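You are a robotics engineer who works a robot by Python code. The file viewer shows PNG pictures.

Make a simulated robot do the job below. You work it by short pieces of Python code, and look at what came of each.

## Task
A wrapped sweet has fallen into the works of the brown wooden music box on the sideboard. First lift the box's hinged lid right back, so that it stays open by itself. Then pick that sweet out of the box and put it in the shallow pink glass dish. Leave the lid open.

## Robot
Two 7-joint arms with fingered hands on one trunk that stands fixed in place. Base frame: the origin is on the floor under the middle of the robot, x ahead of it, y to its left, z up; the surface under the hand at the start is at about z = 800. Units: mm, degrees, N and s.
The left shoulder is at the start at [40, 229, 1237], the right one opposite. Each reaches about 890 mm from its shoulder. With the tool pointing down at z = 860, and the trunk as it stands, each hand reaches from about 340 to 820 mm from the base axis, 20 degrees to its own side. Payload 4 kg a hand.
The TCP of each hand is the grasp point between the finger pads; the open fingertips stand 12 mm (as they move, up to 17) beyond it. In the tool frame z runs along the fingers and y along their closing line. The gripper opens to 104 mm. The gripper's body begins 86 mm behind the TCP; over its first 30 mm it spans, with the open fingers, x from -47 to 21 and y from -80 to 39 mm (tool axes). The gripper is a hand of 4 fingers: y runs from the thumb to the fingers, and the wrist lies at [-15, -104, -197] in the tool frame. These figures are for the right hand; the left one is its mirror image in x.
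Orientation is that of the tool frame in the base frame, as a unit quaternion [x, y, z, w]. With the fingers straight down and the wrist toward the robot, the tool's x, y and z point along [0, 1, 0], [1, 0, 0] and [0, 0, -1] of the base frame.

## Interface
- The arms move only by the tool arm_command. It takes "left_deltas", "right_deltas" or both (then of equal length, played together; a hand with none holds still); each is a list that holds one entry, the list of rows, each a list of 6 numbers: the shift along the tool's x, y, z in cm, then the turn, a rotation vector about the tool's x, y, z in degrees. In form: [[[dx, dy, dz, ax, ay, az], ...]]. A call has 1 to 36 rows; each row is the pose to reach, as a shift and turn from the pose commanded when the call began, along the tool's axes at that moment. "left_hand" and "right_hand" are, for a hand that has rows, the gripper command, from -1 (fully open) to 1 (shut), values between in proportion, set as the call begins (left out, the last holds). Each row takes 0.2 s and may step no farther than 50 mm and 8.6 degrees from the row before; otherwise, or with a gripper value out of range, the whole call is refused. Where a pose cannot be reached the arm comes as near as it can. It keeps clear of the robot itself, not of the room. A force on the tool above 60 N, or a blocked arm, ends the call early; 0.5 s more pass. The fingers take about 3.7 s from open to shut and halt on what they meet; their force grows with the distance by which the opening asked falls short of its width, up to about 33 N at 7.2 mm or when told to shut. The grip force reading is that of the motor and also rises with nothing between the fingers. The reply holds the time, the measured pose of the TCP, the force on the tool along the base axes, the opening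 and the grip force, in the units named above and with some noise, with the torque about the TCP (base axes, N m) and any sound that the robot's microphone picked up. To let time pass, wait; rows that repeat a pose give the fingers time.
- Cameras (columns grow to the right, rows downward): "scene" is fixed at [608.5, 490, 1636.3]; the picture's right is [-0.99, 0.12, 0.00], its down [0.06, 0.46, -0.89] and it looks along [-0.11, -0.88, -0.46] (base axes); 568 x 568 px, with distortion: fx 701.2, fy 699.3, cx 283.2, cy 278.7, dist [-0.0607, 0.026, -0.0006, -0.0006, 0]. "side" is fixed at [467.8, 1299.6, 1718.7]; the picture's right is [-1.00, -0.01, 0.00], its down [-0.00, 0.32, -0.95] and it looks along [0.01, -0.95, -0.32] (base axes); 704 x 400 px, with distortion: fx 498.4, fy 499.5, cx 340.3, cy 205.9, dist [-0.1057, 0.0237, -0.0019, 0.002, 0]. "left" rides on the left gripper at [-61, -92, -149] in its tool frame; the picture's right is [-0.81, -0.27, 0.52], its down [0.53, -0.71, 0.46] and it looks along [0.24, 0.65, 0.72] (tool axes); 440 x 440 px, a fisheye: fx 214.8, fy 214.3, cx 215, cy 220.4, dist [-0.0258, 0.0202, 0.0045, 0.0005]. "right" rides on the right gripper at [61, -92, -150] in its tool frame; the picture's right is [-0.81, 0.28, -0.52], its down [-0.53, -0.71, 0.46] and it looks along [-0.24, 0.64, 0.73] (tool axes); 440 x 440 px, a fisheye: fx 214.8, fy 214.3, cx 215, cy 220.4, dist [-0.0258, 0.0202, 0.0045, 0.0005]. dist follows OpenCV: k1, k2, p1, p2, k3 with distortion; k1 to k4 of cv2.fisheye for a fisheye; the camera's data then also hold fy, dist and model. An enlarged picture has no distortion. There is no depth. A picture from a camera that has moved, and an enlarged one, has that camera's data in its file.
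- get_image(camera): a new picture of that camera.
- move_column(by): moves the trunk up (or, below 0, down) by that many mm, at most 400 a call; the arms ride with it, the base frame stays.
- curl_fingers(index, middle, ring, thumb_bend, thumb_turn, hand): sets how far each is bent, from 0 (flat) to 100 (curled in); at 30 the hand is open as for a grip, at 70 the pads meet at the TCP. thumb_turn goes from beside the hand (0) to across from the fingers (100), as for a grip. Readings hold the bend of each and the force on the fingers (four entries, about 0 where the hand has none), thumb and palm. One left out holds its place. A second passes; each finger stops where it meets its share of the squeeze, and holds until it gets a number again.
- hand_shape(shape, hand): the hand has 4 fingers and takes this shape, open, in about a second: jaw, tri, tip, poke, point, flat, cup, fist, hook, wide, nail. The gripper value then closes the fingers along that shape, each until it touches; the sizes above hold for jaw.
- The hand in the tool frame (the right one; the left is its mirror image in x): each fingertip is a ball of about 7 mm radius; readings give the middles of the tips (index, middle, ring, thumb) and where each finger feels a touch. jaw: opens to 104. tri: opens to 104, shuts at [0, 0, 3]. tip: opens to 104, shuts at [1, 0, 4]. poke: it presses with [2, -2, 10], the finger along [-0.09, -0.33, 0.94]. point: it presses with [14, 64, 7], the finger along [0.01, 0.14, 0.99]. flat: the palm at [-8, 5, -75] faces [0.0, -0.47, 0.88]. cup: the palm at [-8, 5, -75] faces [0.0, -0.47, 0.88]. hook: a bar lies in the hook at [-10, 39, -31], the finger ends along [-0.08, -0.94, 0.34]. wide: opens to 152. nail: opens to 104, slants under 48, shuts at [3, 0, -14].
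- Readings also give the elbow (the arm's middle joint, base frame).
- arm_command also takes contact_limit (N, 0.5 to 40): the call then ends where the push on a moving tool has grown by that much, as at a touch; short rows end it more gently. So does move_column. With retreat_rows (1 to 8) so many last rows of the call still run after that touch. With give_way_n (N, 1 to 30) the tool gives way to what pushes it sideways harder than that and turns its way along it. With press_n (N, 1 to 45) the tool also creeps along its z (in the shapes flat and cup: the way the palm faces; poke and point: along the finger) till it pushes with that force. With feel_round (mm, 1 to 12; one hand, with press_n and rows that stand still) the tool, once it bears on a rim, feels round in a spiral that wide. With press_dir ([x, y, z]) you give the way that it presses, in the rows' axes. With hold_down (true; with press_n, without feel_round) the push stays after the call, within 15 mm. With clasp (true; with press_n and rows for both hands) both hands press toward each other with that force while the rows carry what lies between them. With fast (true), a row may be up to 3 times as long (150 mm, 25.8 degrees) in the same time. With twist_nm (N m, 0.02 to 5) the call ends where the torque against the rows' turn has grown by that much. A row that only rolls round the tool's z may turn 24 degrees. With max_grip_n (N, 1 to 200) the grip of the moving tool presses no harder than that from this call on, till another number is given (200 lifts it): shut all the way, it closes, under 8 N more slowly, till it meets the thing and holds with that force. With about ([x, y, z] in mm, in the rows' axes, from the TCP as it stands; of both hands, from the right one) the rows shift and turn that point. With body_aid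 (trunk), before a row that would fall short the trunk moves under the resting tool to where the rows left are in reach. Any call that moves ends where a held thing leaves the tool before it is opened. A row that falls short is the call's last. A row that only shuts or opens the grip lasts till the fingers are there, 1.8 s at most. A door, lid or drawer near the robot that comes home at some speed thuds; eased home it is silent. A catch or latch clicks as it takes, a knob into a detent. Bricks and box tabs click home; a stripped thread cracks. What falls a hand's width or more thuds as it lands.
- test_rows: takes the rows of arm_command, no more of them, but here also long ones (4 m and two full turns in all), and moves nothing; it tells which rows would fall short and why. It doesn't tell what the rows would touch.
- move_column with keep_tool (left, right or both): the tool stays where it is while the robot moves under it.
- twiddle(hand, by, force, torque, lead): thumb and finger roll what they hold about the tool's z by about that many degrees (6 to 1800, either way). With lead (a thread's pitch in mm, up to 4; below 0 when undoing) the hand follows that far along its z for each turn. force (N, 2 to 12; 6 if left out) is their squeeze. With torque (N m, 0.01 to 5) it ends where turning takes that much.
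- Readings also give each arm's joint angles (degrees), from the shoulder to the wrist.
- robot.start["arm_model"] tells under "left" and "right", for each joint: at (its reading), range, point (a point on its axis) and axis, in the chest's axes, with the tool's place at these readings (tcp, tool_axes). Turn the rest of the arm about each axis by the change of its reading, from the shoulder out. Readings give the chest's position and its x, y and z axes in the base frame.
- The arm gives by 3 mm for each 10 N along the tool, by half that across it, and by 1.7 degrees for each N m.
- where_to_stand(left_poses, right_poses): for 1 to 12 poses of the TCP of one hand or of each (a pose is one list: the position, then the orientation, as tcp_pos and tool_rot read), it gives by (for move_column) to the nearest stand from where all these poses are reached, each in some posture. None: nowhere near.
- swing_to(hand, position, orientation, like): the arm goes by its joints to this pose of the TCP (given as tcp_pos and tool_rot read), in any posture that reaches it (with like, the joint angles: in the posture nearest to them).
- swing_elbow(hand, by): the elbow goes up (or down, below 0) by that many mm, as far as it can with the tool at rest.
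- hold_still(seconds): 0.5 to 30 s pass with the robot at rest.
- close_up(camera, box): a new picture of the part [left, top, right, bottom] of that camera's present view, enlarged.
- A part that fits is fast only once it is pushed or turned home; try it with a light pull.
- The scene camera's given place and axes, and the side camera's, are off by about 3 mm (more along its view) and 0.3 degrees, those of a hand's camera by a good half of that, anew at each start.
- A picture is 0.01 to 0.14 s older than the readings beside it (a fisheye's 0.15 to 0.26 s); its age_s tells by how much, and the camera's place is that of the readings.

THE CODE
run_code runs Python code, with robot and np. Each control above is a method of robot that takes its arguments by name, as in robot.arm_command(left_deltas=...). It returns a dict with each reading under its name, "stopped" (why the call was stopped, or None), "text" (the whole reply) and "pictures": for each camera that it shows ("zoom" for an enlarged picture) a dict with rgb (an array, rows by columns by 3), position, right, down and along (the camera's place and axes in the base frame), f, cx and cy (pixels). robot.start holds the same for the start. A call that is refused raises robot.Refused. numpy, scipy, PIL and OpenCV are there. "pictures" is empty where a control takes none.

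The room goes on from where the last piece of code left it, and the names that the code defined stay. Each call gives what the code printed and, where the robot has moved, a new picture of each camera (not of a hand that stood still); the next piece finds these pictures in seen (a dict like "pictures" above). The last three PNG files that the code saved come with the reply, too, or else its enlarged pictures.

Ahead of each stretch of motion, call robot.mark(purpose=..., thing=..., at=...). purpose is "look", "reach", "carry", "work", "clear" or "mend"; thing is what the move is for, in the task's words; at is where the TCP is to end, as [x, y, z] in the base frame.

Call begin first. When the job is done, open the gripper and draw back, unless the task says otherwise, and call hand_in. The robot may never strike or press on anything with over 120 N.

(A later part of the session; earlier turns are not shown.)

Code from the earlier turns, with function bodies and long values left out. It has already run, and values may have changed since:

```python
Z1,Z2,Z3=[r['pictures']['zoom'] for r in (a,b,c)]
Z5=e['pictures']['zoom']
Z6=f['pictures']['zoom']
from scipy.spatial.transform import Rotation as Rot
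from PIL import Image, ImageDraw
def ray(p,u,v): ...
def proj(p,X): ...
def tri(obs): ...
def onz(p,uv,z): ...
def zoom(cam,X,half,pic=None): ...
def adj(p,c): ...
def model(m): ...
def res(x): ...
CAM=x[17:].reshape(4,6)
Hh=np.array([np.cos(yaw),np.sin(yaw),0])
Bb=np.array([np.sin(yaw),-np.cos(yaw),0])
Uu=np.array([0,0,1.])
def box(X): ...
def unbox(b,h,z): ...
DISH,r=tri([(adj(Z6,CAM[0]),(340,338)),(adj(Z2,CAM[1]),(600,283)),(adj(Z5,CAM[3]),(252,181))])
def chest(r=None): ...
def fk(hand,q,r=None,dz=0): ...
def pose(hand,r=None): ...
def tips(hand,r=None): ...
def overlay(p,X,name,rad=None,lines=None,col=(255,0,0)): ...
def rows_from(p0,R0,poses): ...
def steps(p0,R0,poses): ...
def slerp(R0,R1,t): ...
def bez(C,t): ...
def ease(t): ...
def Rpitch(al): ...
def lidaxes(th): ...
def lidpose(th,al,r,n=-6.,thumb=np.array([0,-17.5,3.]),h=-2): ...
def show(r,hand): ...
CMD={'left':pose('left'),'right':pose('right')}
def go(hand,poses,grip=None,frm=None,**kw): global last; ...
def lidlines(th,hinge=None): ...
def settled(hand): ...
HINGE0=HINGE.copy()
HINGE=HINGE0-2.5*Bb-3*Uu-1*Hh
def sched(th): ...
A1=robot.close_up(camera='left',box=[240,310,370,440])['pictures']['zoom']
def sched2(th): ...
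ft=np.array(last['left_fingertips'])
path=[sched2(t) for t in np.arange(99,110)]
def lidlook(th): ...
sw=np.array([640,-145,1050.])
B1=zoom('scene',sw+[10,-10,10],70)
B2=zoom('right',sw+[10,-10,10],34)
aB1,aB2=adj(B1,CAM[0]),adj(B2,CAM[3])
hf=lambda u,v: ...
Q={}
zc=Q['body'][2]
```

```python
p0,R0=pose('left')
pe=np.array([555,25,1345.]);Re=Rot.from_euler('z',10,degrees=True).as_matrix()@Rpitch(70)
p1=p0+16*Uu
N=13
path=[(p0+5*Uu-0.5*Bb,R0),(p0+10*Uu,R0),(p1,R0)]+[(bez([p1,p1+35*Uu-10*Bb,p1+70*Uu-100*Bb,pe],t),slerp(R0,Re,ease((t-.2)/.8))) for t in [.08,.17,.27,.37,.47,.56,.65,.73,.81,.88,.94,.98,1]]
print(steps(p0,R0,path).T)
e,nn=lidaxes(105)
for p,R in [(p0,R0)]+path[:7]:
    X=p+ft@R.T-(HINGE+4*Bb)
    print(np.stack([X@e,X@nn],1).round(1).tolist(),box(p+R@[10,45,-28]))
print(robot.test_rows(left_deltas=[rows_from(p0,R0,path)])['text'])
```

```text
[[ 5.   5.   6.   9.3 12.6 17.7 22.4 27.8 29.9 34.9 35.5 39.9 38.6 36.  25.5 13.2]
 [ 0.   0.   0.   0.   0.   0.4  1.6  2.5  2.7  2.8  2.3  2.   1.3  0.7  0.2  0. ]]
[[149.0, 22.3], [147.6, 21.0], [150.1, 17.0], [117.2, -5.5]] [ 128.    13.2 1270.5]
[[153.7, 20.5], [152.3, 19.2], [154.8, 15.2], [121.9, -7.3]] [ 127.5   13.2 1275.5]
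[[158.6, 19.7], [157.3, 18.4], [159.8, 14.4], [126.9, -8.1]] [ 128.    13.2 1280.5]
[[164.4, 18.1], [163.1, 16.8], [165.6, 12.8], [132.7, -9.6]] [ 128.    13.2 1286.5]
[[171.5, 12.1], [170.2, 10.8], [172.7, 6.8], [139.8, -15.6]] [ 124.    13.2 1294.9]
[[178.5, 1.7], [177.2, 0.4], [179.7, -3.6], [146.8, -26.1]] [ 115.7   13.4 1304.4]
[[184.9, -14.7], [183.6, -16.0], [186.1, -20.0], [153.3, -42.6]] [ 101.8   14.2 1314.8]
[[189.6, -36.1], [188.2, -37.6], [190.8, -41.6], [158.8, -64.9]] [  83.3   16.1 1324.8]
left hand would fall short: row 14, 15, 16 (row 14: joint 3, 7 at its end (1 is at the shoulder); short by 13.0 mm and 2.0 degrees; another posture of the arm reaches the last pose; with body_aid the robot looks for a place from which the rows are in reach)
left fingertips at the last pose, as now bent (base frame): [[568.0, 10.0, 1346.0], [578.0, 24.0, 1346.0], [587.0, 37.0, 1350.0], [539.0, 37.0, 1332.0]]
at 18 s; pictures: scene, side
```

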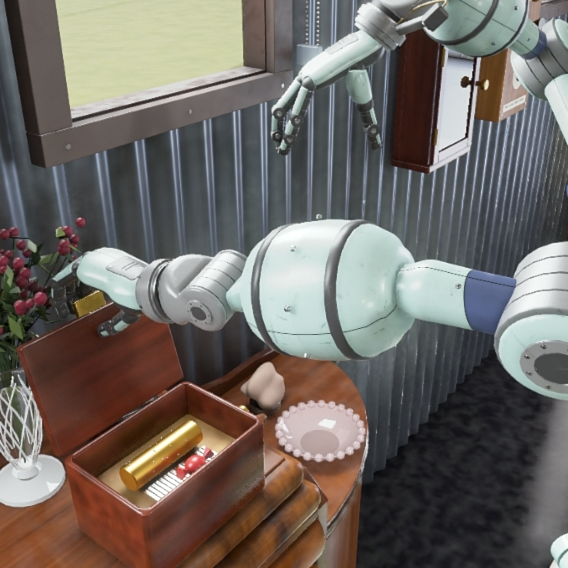

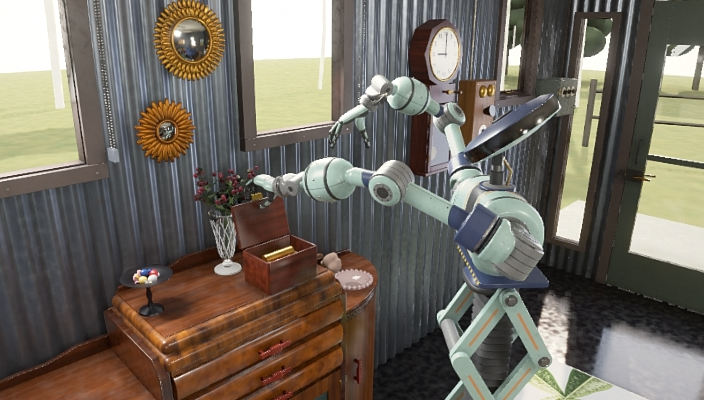

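```python
def wd(pe,yw,al,roll=0):
    Re=Rot.from_euler('z',yw,degrees=True).as_matrix()@Rpitch(al)@Rot.from_euler('z',roll,degrees=True).as_matrix()
    p1=p0+18*Uu+0.5*Bb
    return [(p0+5*Uu-0.3*Bb,R0),(p0+11*Uu+.5*Bb,R0),(p1,R0)]+[(bez([p1,p1+35*Uu-10*Bb,p1+70*Uu-100*Bb,pe],t),slerp(R0,Re,ease((t-.1)/.9))) for t in [.08,.17,.27,.37,.47,.56,.65,.73,.81,.88,.94,.98,1]]
for yw,al,roll in [(0,70,0),(-10,70,0),(0,60,0),(-10,60,0),(7,54,0),(20,60,0),(0,70,15),(0,70,-15)]:
    print(yw,al,roll,robot.test_rows(left_deltas=[rows_from(p0,R0,wd(pe,yw,al,roll))])['text'].split('\n')[0][:170])
```

```text
0 70 0 every row is in reach
-10 70 0 every row is in reach
0 60 0 every row is in reach
-10 60 0 every row is in reach
7 54 0 every row is in reach
20 60 0 left hand would fall short: row 8, 9, 10, 11 (row 8: joint 3, 7 at its end (1 is at the shoulder); short by 28.0 mm and 4.0 degrees; another posture of the arm reaches th
0 70 15 every row is in reach
0 70 -15 left hand would fall short: row 12, 13, 14, 15, 16 (row 12: joint 3, 7 at its end (1 is at the shoulder); short by 39.0 mm and 4.0 degrees; another posture of the arm rea
at 18 s; pictures: scene, side
```

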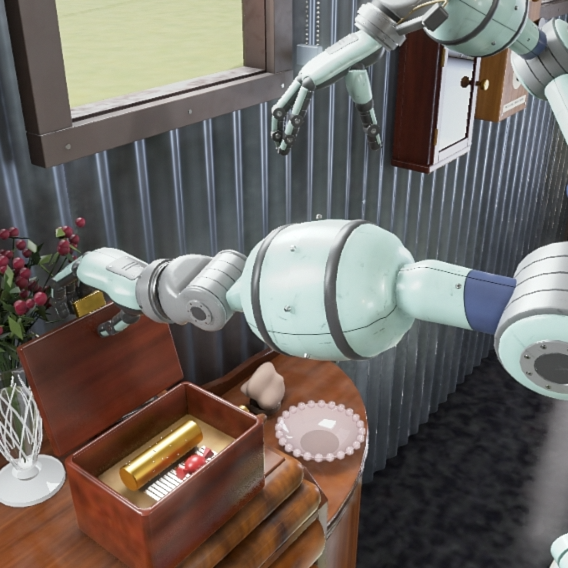

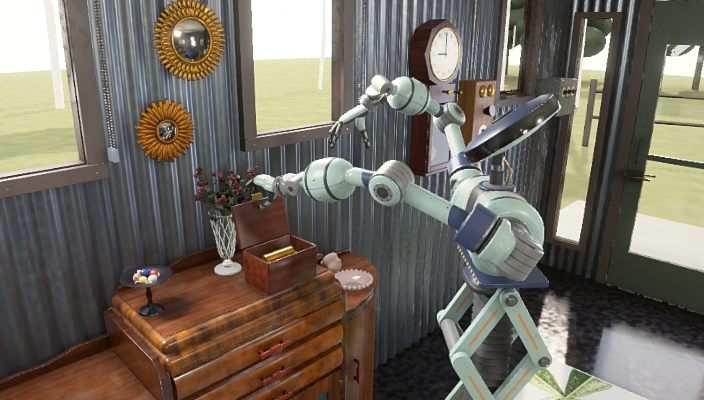

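```python
robot.mark(purpose='clear',thing="the music box's lid",at=pe.tolist())
go('left',wd(pe,-7,70),grip=0.38,frm=(p0,R0));
G3=zoom('side',[740,-220,1170],55);overlay(adj(G3,CAM[1]),None,'g3.png',7,lidlines(105,HINGE0+3*Bb))
```

```text
t 22.4 stopped None
  tcp_pos [555.3, 27.9, 1342.1]
  tool_rot [0.93, 0.322, 0.06, 0.168]
  ft_force [0.2, -0.6, -0.3]
  moment [0.0, -0.04, -0.01]
  width 31.7
  grip_force 0.1
  bend [57.0, 58.0, 58.0, 58.0, 100.0]
  finger forces [0.0, 0.0, 0.1, 0.0, 0.0, 0.0]
  fingertips [[-6.1, 23.4, 4.5], [10.4, 22.4, 4.4], [27.7, 23.7, 0.3], [-0.3, -24.2, 2.8]]
  joint angles [153.3, 28.0, -135.1, 97.6, -22.3, 25.8, 160.4]
  elbow [200.5, 371.6, 1508.6]
["left joints allow a turn about the tool's z of: [100.0, -10.0]", 'trunk travel left (down, up): [-442.0, 65.0]', 'chest position: [16.7, -0.1, 1242.3]']
  aim [ 555.   25. 1345.] rot err [-0.3 -0.5  0.2]
at 22 s; pictures: scene, left, side, g3.png
```

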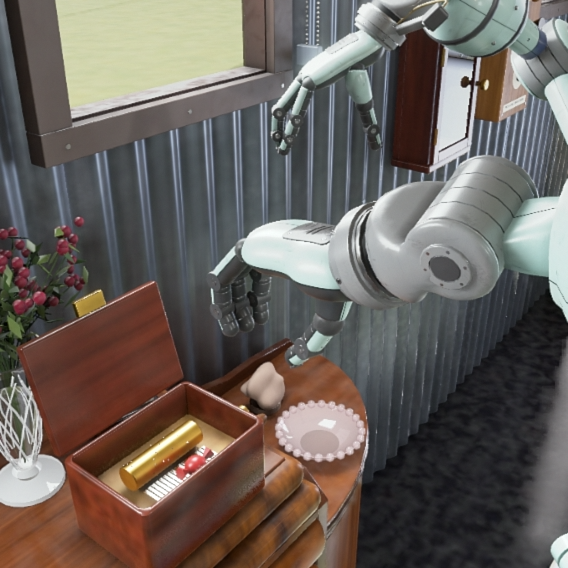

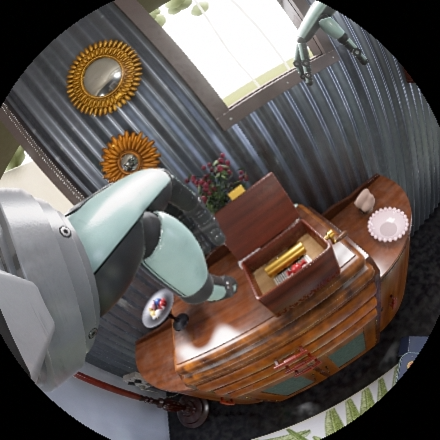

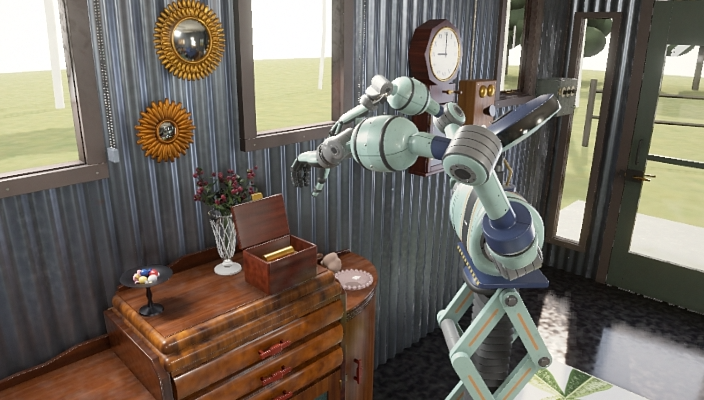

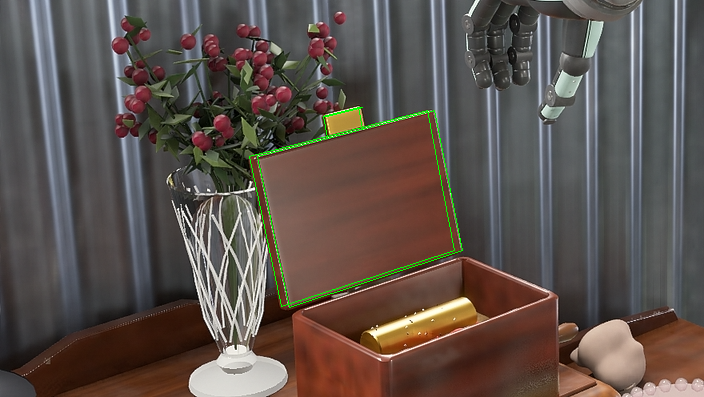

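```python
def Rdown(yw):
    a=np.radians(yw);y=np.array([np.cos(a),np.sin(a),0]);z=-Uu
    return np.stack([np.cross(y,z),y,z],1)
SW=unbox(-33.5,-9.2,1066.5)
pR,RR=pose('right')
Rs=Rdown(45)
tp=[(SW+[0,0,100],Rs),(SW+[0,0,4],Rs),(SW+[0,0,90],Rs),(np.array([470,-370,1120.]),Rdown(20)),(DISH+[0,0,-5],Rdown(0))]
print(robot.test_rows(right_deltas=[rows_from(pR,RR,tp)])['text'])
robot.mark(purpose='reach',thing='the wrapped sweet',at=(SW+[0,0,4]).tolist())
last=robot.hand_shape(shape='tip',hand='right');show(last,'right')
G1=zoom('scene',pR+[0,0,50],75);overlay(adj(G1,CAM[0]),tips('right'),'g1.png',7)
G2=zoom('left',pR+[0,0,40],50);overlay(G2,tips('right'),'g2.png',7)
G3=zoom('left',SW,36);overlay(G3,[Q['body'],Q['endL'],Q['endR']],'g3.png')
```

```text
every row is in reach
right fingertips at the last pose, as now bent (base frame): [[480.0, -451.0, 827.0], [481.0, -468.0, 826.0], [481.0, -485.0, 830.0], [363.0, -457.0, 828.0]]
t 23.3 stopped None
  tcp_pos [442.0, -349.7, 1379.6]
  tool_rot [0.707, 0.707, 0.001, 0.0]
  ft_force [0.4, -0.5, -0.2]
  moment [0.0, 0.0, 0.0]
  width 103.3
  grip_force 0.1
  bend [31.0, 92.0, 93.0, 30.0, 97.0]
  finger forces [0.0, 0.1, 0.0, 0.0, 0.0, 0.1]
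  fingertips [[1.2, 58.1, 2.8], [-8.9, -2.3, -44.8], [-24.6, -8.3, -50.4], [-0.2, -58.8, 1.5]]
  joint angles [0.2, 124.3, 36.0, 103.0, 114.8, -78.1, 31.3]
  elbow [63.0, -502.7, 1448.5]
['trunk travel left (down, up): [-442.0, 65.0]', 'chest position: [16.7, -0.1, 1242.3]']
at 23 s; pictures: scene, side, g1.png, g2.png, g3.png
```

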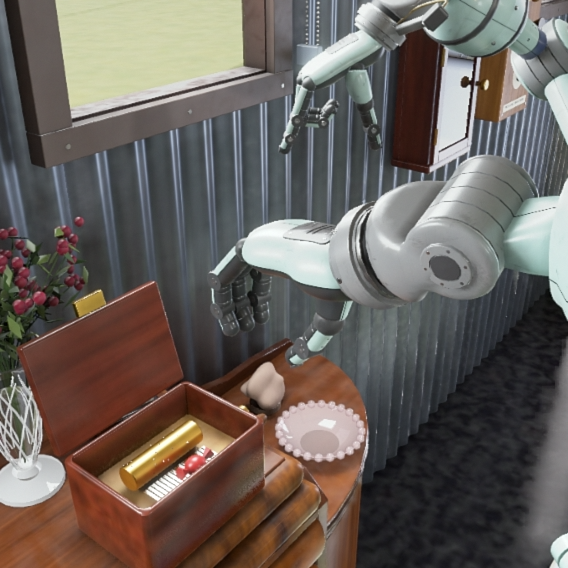

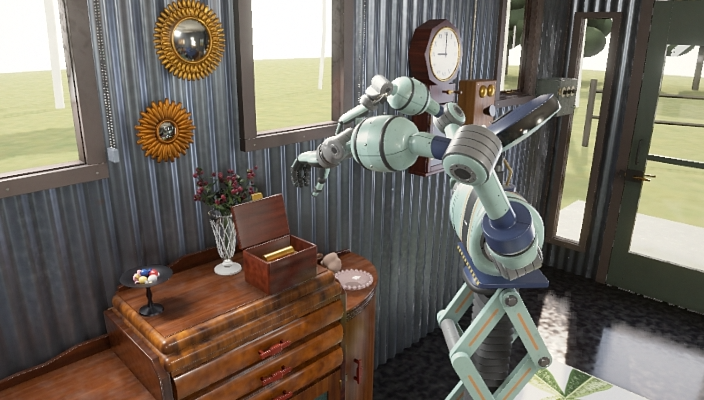

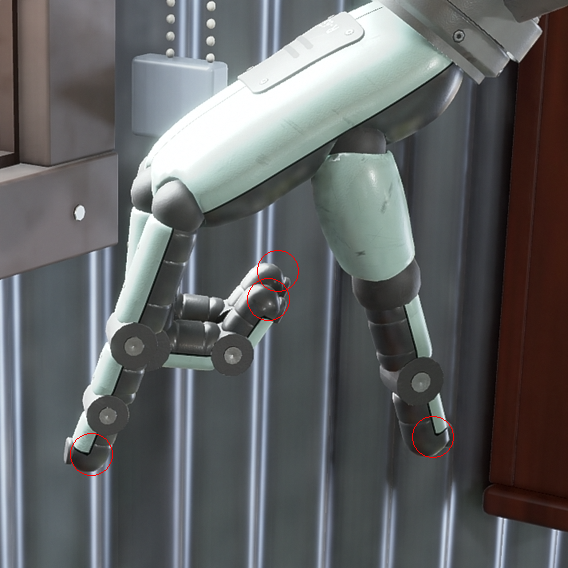

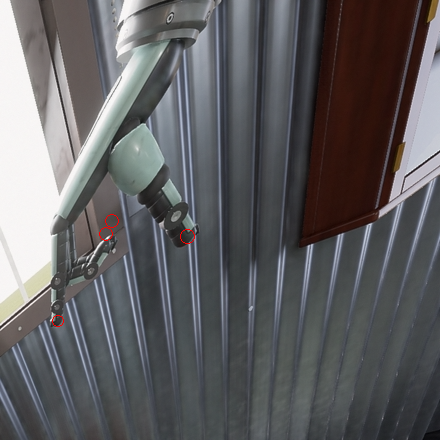

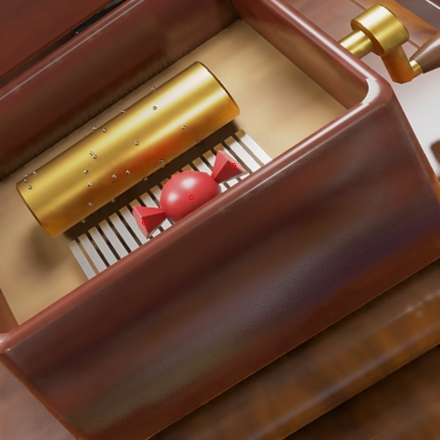

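```python
pR,RR=settled('right')
pa=SW+[0,0,48]
N=16
path=[(bez([pR,pR+[70,80,-30],pa+[0,0,130],pa],ease((i+1)/N)),slerp(RR,Rs,ease((i+1)/(N-2)))) for i in range(N)]
print(steps(pR,RR,path).max(0))
go('right',path,grip=-0.27,frm=(pR,RR));
def pinchlook():
    G1=zoom('scene',SW+[0,0,20],60);overlay(adj(G1,CAM[0]),tips('right')[[0,3]],'g1.png',7,[np.array([Q['endL'],Q['endR']])])
    G2=zoom('right',SW+[0,0,15],60);overlay(G2,tips('right')[[0,3]],'g2.png',7,[np.array([Q['endL'],Q['endR']])])
    G3=zoom('left',SW+[0,0,20],32);overlay(G3,tips('right')[[0,3]],'g3.png',7,[np.array([Q['endL'],Q['endR']])])
    return G1,G2,G3
G1,G2,G3=pinchlook();print(box(tips('right')))
```

```text
[41.6  4.8]
t 27.5 stopped None
  tcp_pos [629.1, -138.2, 1115.0]
  tool_rot [0.384, 0.923, -0.001, -0.003]
  ft_force [0.1, 0.8, -0.2]
  moment [0.0, 0.05, -0.02]
  width 66.2
  grip_force 0.2
  bend [44.0, 93.0, 95.0, 43.0, 100.0]
  finger forces [0.0, 0.0, 0.0, 0.0, 0.1, 0.0]
  fingertips [[0.0, 39.9, 3.4], [-9.2, -3.2, -46.7], [-25.8, -7.2, -55.4], [-0.7, -41.1, 2.4]]
  joint angles [-58.5, 144.4, 54.6, 88.7, 118.6, -39.0, -4.4]
  elbow [302.5, -409.3, 1377.4]
["right joints allow a turn about the tool's z of: [40.0, -20.0]", 'trunk travel left (down, up): [-442.0, 65.0]', 'chest position: [17.1, -0.1, 1242.6]']
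  aim [ 633.7 -138.5 1114.5] rot err [ 0.   0.4 -0.2]
[[ -36.8   27.7 1111.4]
 [ -27.6  -15.3 1161.7]
 [ -10.9  -19.3 1170.3]
 [ -36.5  -53.3 1112.8]]
at 28 s; pictures: scene, right, side, g1.png, g2.png, g3.png
```

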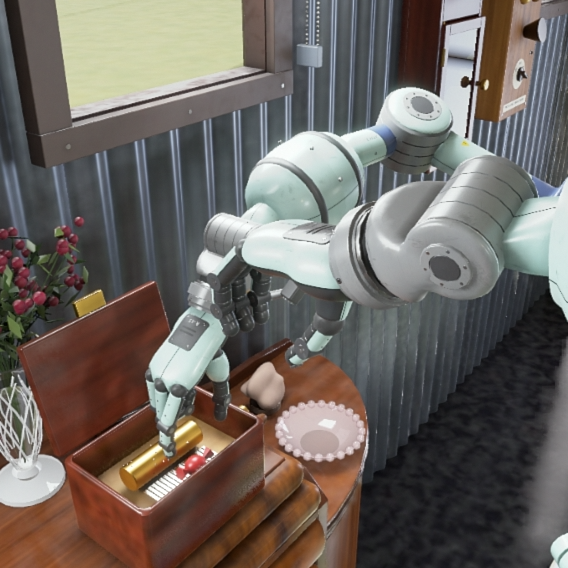

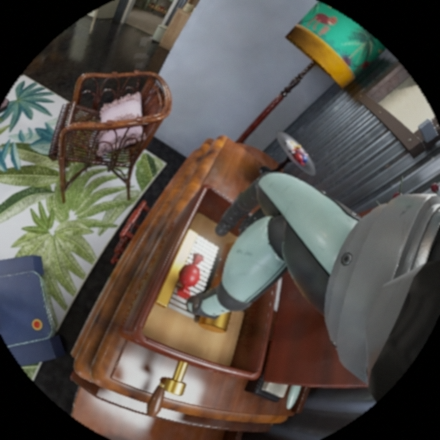

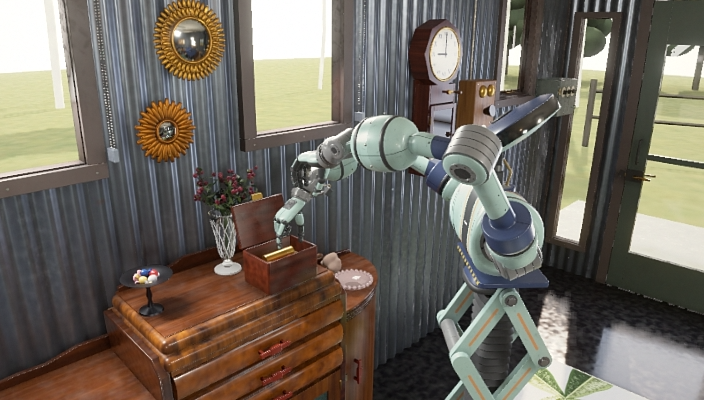

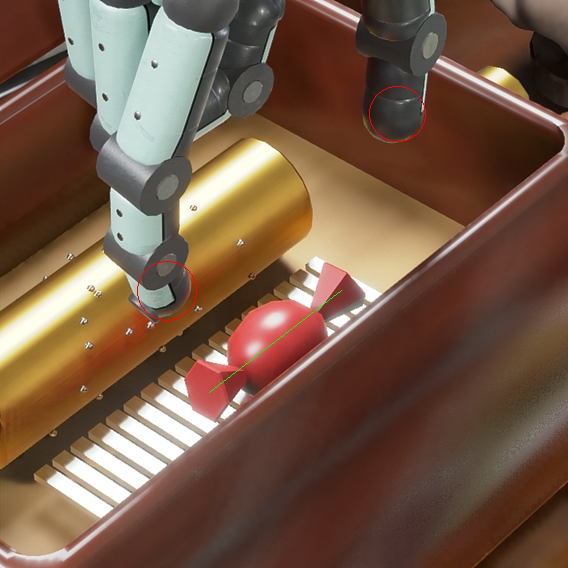

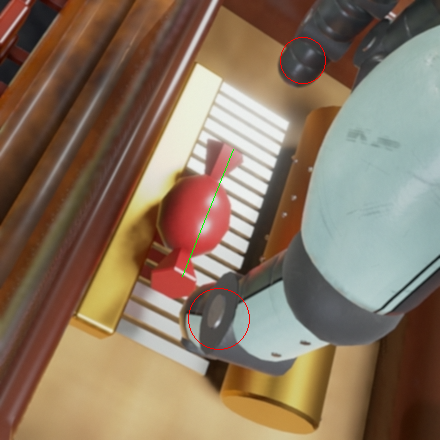

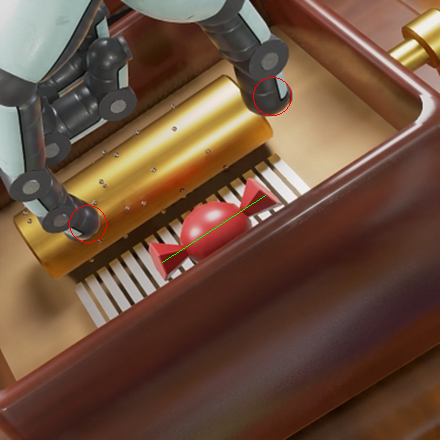

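```python
aG1=adj(G1,CAM[0])
W={}
for n,o in {'idx':[(aG1,(161,292)),(G2,(302,63)),(G3,(82,222))],
 'thumb':[(aG1,(395,113)),(G2,(213,320)),(G3,(268,96))],
 'body':[(aG1,(277,345)),(G2,(195,215)),(G3,(215,232))],
 'eL':[(aG1,(208,390)),(G2,(226,156)),(G3,(162,262))],
 'eR':[(aG1,(343,289)),(G2,(173,282)),(G3,(264,195))]}.items():
    X,r=tri(o);W[n]=X;print(n,box(X),r,'| pairs',box(tri(o[:2])[0]),box(tri(o[1:])[0]),box(tri(o[::2])[0]))
print(box(tips('right')[[0,3]]),settled('right')[0])
```

```text
idx [ -35.4   28.5 1110.8] [0.1 1.3 1.4] | pairs [ -35.7   28.1 1110.3] [ -35.3   28.6 1110.7] [ -35.9   29.1 1112.2]
thumb [ -36.4  -53.  1112.9] [0.5 1.6 1.1] | pairs [ -36.6  -53.4 1112.3] [ -36.9  -53.1 1113.1] [ -36.5  -52.2 1113.9]
body [ -33.8  -10.  1065. ] [1.3 2.8 1.5] | pairs [ -34.   -10.6 1064.4] [ -34.6  -10.2 1065. ] [ -33.5   -8.9 1066.5]
eL [ -32.4   13.3 1066.3] [1.1 2.1 1.3] | pairs [ -32.5   12.6 1065.9] [ -32.4   13.5 1065.2] [ -33.    14.4 1068.3]
eR [ -33.9  -33.3 1067.5] [0.7 2.1 1.5] | pairs [ -34.1  -34.  1066.8] [ -34.3  -33.4 1067.5] [ -34.3  -32.1 1069.2]
[[ -36.8   27.7 1111.4]
 [ -36.5  -53.3 1112.8]] [ 629.  -138.5 1113.5]
at 28 s; pictures: none, as the robot has not moved
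```

```python
pc,Rc=CMD['right']
d=2.4*Bb+2.4*Hh
path=[(pc+d*min(1,t*2)-46*t*Uu,Rc) for t in (.25,.5,.75,.92,1)]
go('right',path,contact_limit=4);
G1,G2,G3=pinchlook();print(box(tips('right')))
```

```text
t 29.8 stopped None
  tcp_pos [632.9, -138.9, 1068.8]
  tool_rot [0.384, 0.923, -0.001, -0.003]
  ft_force [-0.3, 0.0, -0.5]
  moment [-0.02, -0.01, -0.02]
  width 66.2
  grip_force 0.1
  bend [44.0, 93.0, 95.0, 43.0, 100.0]
  finger forces [0.0, 0.1, 0.1, 0.0, 0.0, 0.1]
  fingertips [[0.0, 39.9, 3.4], [-9.2, -3.2, -46.7], [-25.8, -7.2, -55.4], [-0.7, -41.1, 2.4]]
  joint angles [-62.4, 144.9, 52.6, 88.9, 116.2, -34.1, -4.1]
  elbow [310.3, -407.1, 1357.2]
["right joints allow a turn about the tool's z of: [30.0, -10.0]", 'trunk travel left (down, up): [-442.0, 65.0]', 'chest position: [17.1, -0.1, 1242.6]']
  aim [ 637.1 -138.5 1068.5] rot err [ 0.   0.4 -0.2]
[[ -33.6   29.9 1065.2]
 [ -24.4  -13.1 1115.5]
 [  -7.7  -17.1 1124.1]
 [ -33.3  -51.1 1066.6]]
at 30 s; pictures: scene, right, side, g1.png, g2.png, g3.png
```

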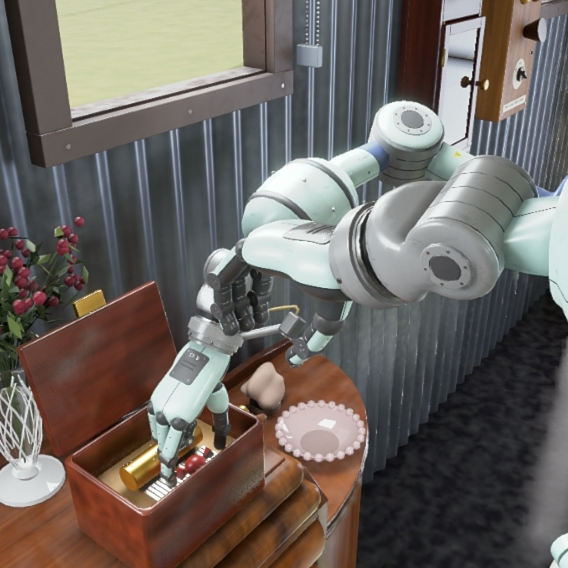

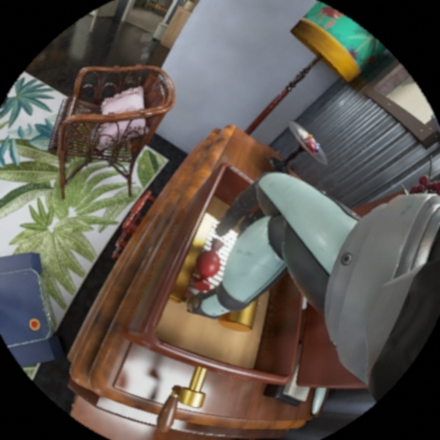

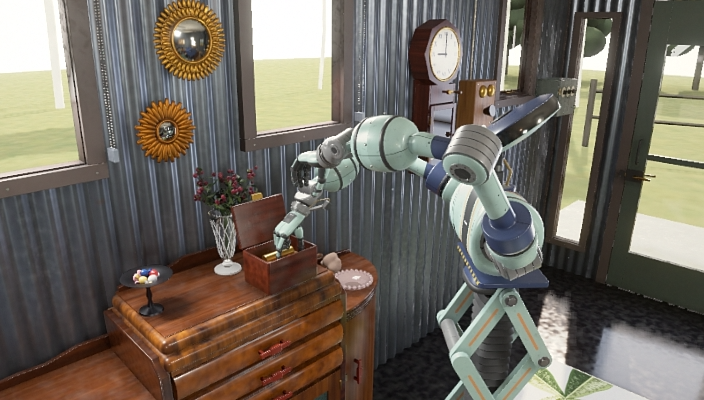

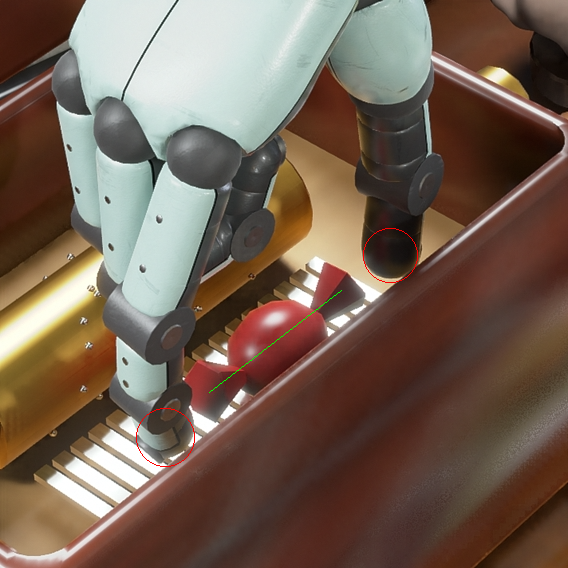

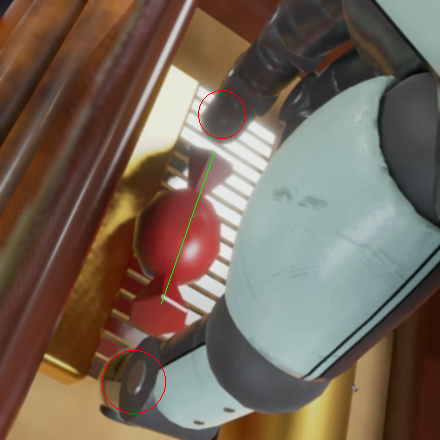

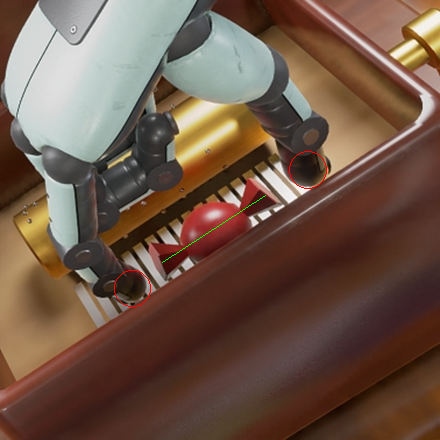

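```python
go('right',[CMD['right']],grip=1,max_grip_n=6);
G1,G2,G3=pinchlook();print(box(tips('right')))
```

```text
t 31.9 stopped None
  tcp_pos [633.0, -139.0, 1068.9]
  tool_rot [0.384, 0.923, -0.001, -0.003]
  ft_force [0.3, 0.5, 0.0]
  moment [0.0, 0.0, -0.04]
  width 35.1
  grip_force 6.0
  bend [58.0, 96.0, 98.0, 55.0, 100.0]
  finger forces [5.5, 0.0, 0.0, 0.2, 5.3, 0.0]
  fingertips [[0.2, 22.3, 4.4], [-8.4, -3.5, -51.6], [-24.4, -8.1, -59.0], [0.2, -27.1, 3.0]]
  joint angles [-62.4, 144.8, 52.6, 88.9, 116.2, -34.1, -4.1]
  elbow [308.5, -408.1, 1360.4]
["right joints allow a turn about the tool's z of: [30.0, -10.0]", 'trunk travel left (down, up): [-442.0, 65.0]', 'chest position: [17.1, -0.1, 1242.6]', 'right_touch: [[0.0, 17.4, 5.2], -, -, [-0.2, -21.5, 5.4]]']
  aim [ 637.1 -138.5 1068.5] rot err [ 0.   0.4 -0.2]
[[ -33.8   12.2 1064.4]
 [ -25.   -13.4 1120.5]
 [  -9.   -18.  1127.8]
 [ -34.   -37.1 1066. ]]
at 32 s; pictures: scene, right, side, g1.png, g2.png, g3.png
```

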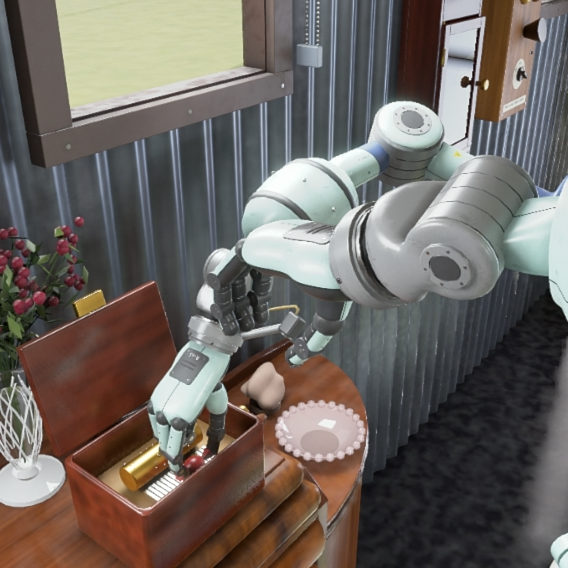

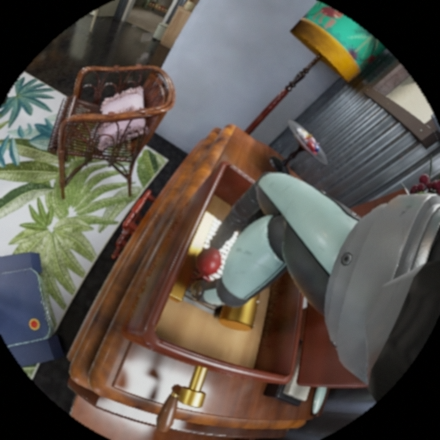

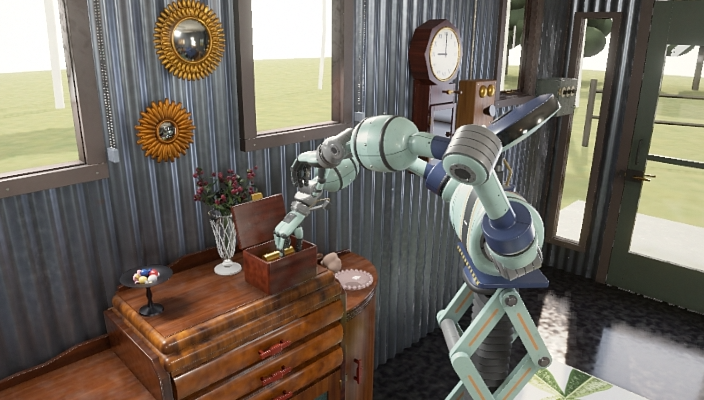

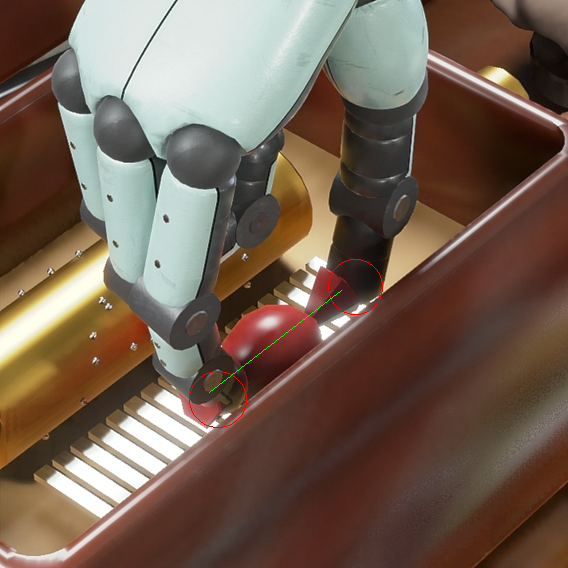

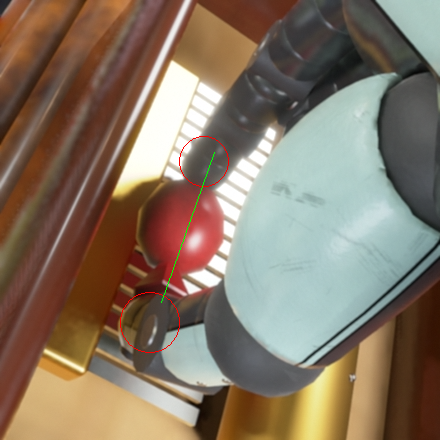

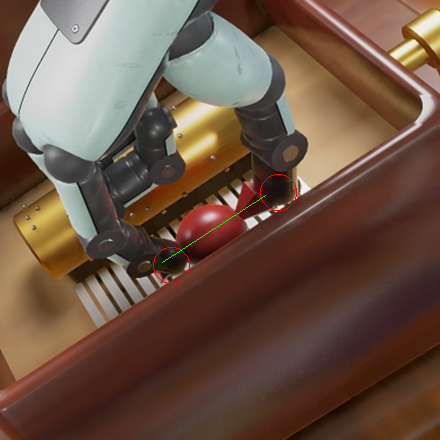

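```python
aZ6=adj(Z6,CAM[0]);aZ5=adj(Z5,CAM[3])
beads=[(345,239),(383,245),(418,256),(450,272),(474,293),(490,317),(496,344),(491,371),(476,395),(450,417),(416,433),(377,442),(335,444),(292,438),(254,425),(222,405),(199,382),(186,355),(185,328),(194,303),(212,281),(239,262),(270,249),(306,241)]
for z in (830,835,840):
    X=np.array([onz(aZ6,uv,z) for uv in beads]);c=X.mean(0);print(z,c,np.linalg.norm(X-c,axis=1).mean(),proj(aZ5,c),proj(adj(Z2,CAM[1]),c))
for z in (800,805,810):print(z,onz(aZ6,(339,384),z),np.linalg.norm(onz(aZ6,(266,384),z)-onz(aZ6,(412,388),z)))
print('bust',tri([(aZ6,(135,165)),(adj(Z2,CAM[1]),(522,220))]))
D1=zoom('left',DISH,30)
circ=lambda c,r:np.array([c+r*np.array([np.cos(a),np.sin(a),0]) for a in np.linspace(0,2*np.pi,40)])
X=np.array([onz(aZ6,uv,835) for uv in beads]);DC=X.mean(0)
overlay(D1,X,'g1.png');overlay(aZ5,X,'g2.png')
pc,Rc=CMD['right']
Rd=Rdown(5);pd=np.array([DC[0],DC[1],865.])
p1=pc+40*Uu
ts=[.04,.09,.15,.22,.29,.36,.43,.50,.57,.64,.71,.78,.84,.90,.95,.985,1]
carry=[(pc+dz*Uu,Rc) for dz in (5,14,26,40)]+[(bez([p1,p1+130*Uu+[-10,-15,0],pd+[15,20,300],pd],t),slerp(Rc,Rd,ease((t-.1)/.8))) for t in ts]
print(steps(pc,Rc,carry).T);print(box([p for p,_ in carry]))
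print(robot.test_rows(right_deltas=[rows_from(pc,Rc,carry+[(pd-50*Uu,Rd)])])['text'])
```

```text
830 [ 424.6 -465.5  830. ] 73.56337282104832 [[260.7 181.2]] [[597.5 281.1]]
835 [ 425.8 -459.5  835. ] 73.10605178425608 [[258.3 178.6]] [[596.6 279.5]]
840 [ 426.9 -453.5  840. ] 72.64873074746389 [[255.8 175.9]] [[595.7 277.8]]
800 [ 424.1 -466.9  800. ] 69.50815568433795
805 [ 425.2 -461.1  805. ] 69.09158292888432
810 [ 426.3 -455.3  810. ] 68.67501017343056
bust (array([ 509.4, -591.5,  845.3]), array([0.8, 0.8]))
[[ 5.   9.  12.  14.  15.1 17.7 21.3 26.8 30.1 33.7 37.1 40.2 42.8 45.1 47.2 49.5 44.5 46.8 41.2 30.3 13.4]
 [ 0.   0.   0.   0.   0.   0.   0.4  2.   3.3  4.2  4.9  5.2  5.2  4.9  4.2  3.3  1.8  0.6  0.   0.   0. ]]
[[ -31.1   -6.8 1073.5]
 [ -31.1   -6.8 1082.5]
 [ -31.1   -6.8 1094.5]
 [ -31.1   -6.8 1108.5]
 [ -30.4  -10.4 1123.1]
 [ -28.6  -18.8 1138.6]
 [ -25.5  -34.  1153.2]
 [ -20.5  -57.7 1164.5]
 [ -14.5  -86.7 1169.7]
 [  -7.6 -119.7 1168.7]
 [  -0.2 -155.4 1161.5]
 [   7.4 -192.4 1148. ]
 [  15.1 -229.5 1128.2]
 [  22.5 -265.5 1102. ]
 [  29.4 -299.  1069.4]
 [  35.4 -328.7 1030.4]
 [  39.7 -350.2  991.7]
 [  43.  -367.2  948.2]
 [  44.9 -377.4  908.3]
 [  45.8 -382.   878.3]
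 [  46.  -383.3  865. ]]
every row is in reach
right fingertips at the last pose, as now bent (base frame): [[445.0, -459.0, 810.0], [421.0, -469.0, 865.0], [418.0, -486.0, 873.0], [396.0, -463.0, 811.0]]
at 32 s; pictures: scene, side, g1.png, g2.png
```

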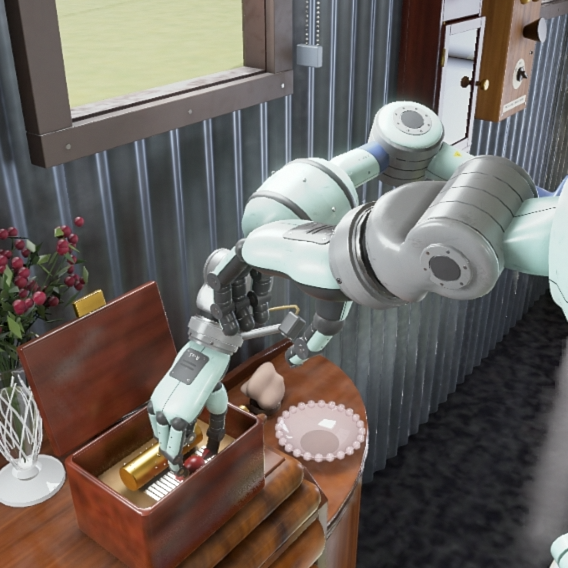

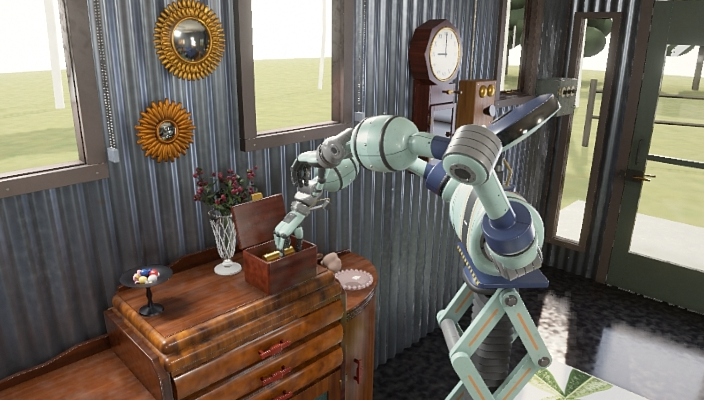

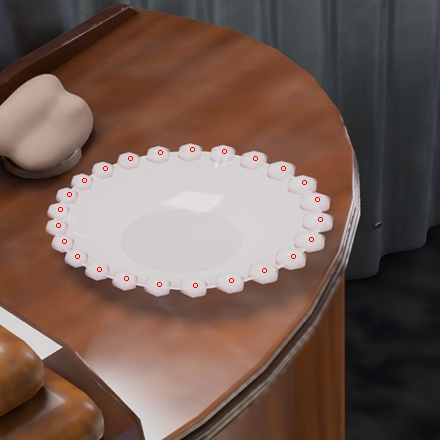

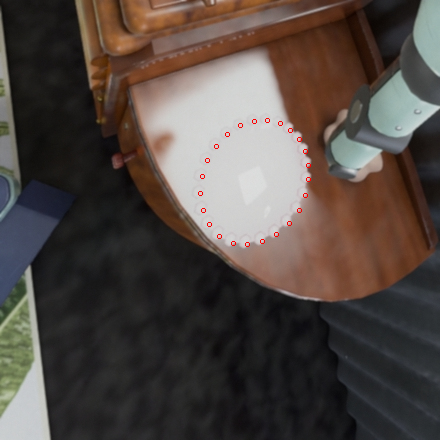

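```python
pd=np.array([428.,-457,860.])
ts=np.interp(np.arange(1,22),[0,1,2,3,9,17,18,19,20,21],[0,.04,.09,.145,.49,.865,.91,.952,.985,1])
carry=[(pc+dz*Uu,Rc) for dz in (5,14,26,40)]+[(bez([p1,p1+130*Uu+[-10,-15,0],pd+[15,20,300],pd],t),slerp(Rc,Rd,ease((t-.1)/.8))) for t in ts]
print(steps(pc,Rc,carry).max(0))
robot.mark(purpose='carry',thing='the wrapped sweet',at=[426,-457,826])
go('right',carry);
G1=zoom('scene',[425,-457,840],55);overlay(adj(G1,CAM[0]),tips('right')[[0,3]],'g1.png',7)
G2=zoom('right',[425,-457,825],85);overlay(G2,X,'g2.png',None,[circ(np.array([425,-457,807.]),35)])
G3=zoom('left',[425,-457,840],26);overlay(G3,tips('right')[[0,3]],'g3.png',7)
print(tips('right'))
```

```text
[35.8  4.3]
t 38.1 stopped None
  tcp_pos [424.9, -457.6, 860.8]
  tool_rot [0.675, 0.738, 0.0, -0.001]
  ft_force [0.4, 0.1, -0.5]
  moment [0.01, 0.02, -0.01]
  width 34.3
  grip_force 6.3
  bend [58.0, 100.0, 100.0, 56.0, 100.0]
  finger forces [5.1, 0.0, 0.1, 0.0, 5.2, 0.0]
  fingertips [[0.2, 22.3, 4.4], [-7.5, -1.7, -58.5], [-25.4, -5.4, -66.9], [0.2, -27.1, 3.0]]
  joint angles [-33.4, 73.1, 12.5, 114.2, 53.4, -40.7, 22.8]
  elbow [15.3, -560.0, 1142.9]
["right joints allow a turn about the tool's z of: [90.0, -10.0]", 'trunk travel left (down, up): [-442.0, 65.0]', 'chest position: [16.7, -0.1, 1242.3]', 'right_touch: [[0.0, 17.2, 5.1], -, -, [-0.8, -22.2, 4.9]]']
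  aim [ 428. -457.  860.] rot err [0.1 0.1 0.1]
[[ 447.1 -455.4  856.4]
 [ 424.  -465.3  919.3]
 [ 421.9 -483.5  927.7]
 [ 397.9 -459.8  857.8]]
at 38 s; pictures: scene, right, side, g1.png, g2.png, g3.png
```

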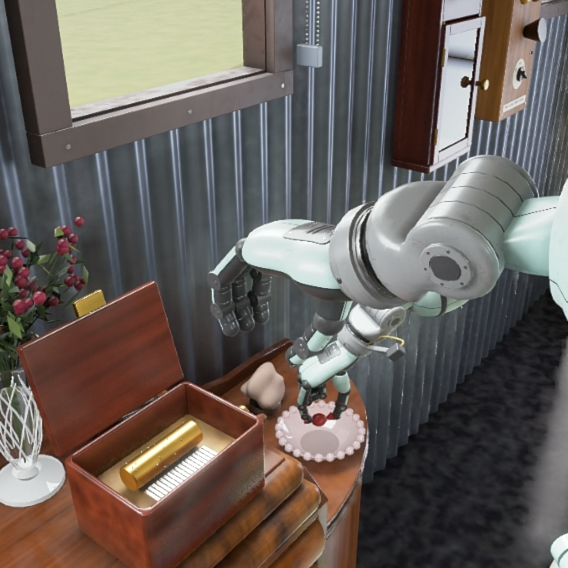

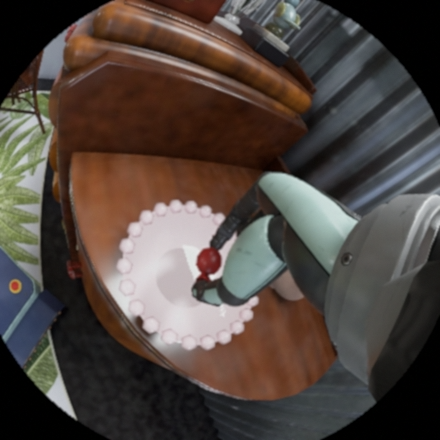

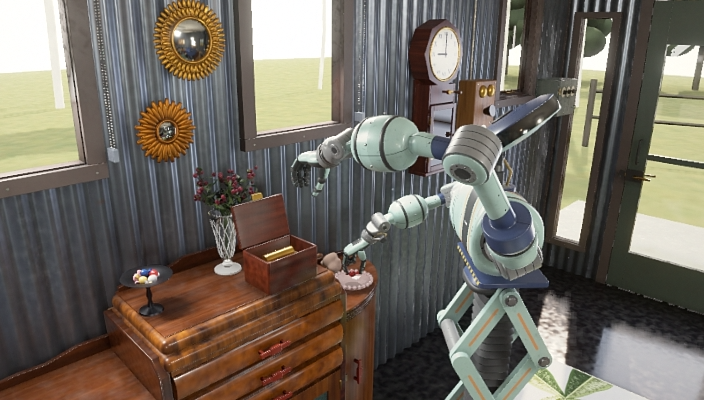

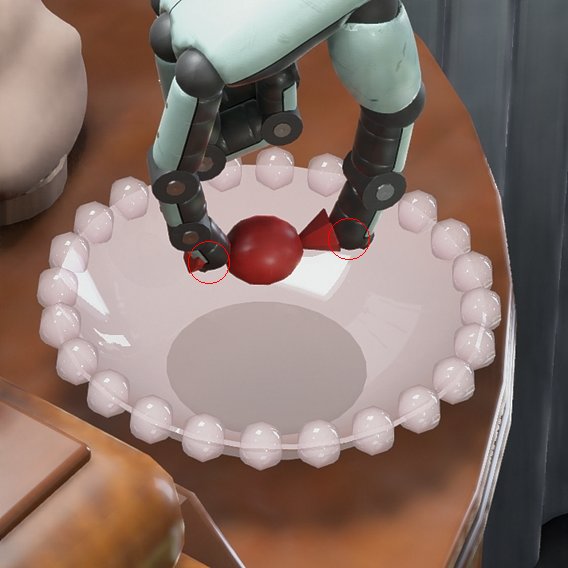

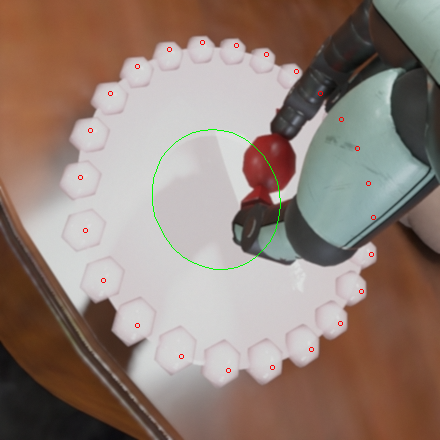

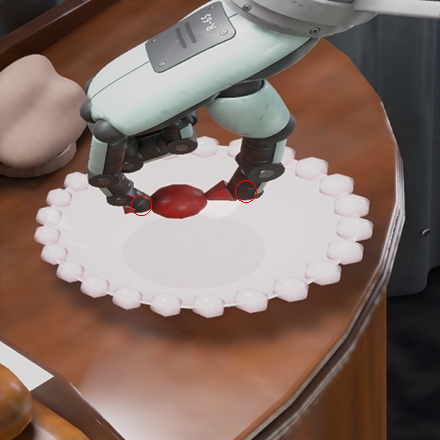

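```python
pc,Rc=CMD['right']
dz=[9,18,25,28]+list(np.arange(29.5,44,1.5))
go('right',[(pc-d*Uu,Rc) for d in dz],contact_limit=1.5);
G1=zoom('scene',[425,-457,840],55)
```

```text
t 41.7 stopped stopped in row 13 (right hand): the force on the tool changed by as much as was asked; the commanded pose now lies on the row's line, as far along as the tool got
  tcp_pos [426.2, -457.7, 822.4]
  tool_rot [0.674, 0.739, 0.0, -0.002]
  ft_force [0.2, -0.9, 0.1]
  moment [0.03, -0.03, 0.01]
  width 34.4
  grip_force 6.2
  bend [58.0, 100.0, 100.0, 55.0, 100.0]
  finger forces [5.4, 0.0, 0.0, 0.0, 5.5, 0.0]
  fingertips [[0.2, 22.3, 4.4], [-7.5, -1.7, -58.5], [-25.4, -5.4, -66.9], [-0.6, -27.1, 2.5]]
  joint angles [-25.0, 70.8, 0.9, 109.6, 50.3, -37.4, 22.1]
  elbow [19.8, -555.3, 1122.9]
["right joints allow a turn about the tool's z of: [100.0, -180.0]", 'trunk travel left (down, up): [-442.0, 65.0]', 'chest position: [16.6, -0.1, 1242.3]', "stopped in row 13 (right hand): the force on the tool changed by as much as was asked; the commanded pose now lies on the row's line, as far along as the tool got", 'right_touch: [[0.1, 16.4, 4.1], -, -, [0.1, -21.5, 5.1]]']
  aim [ 428. -457.  817.] rot err [0.2 0.2 0.3]
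at 42 s; pictures: scene, right, side, 170_zoom.png
```

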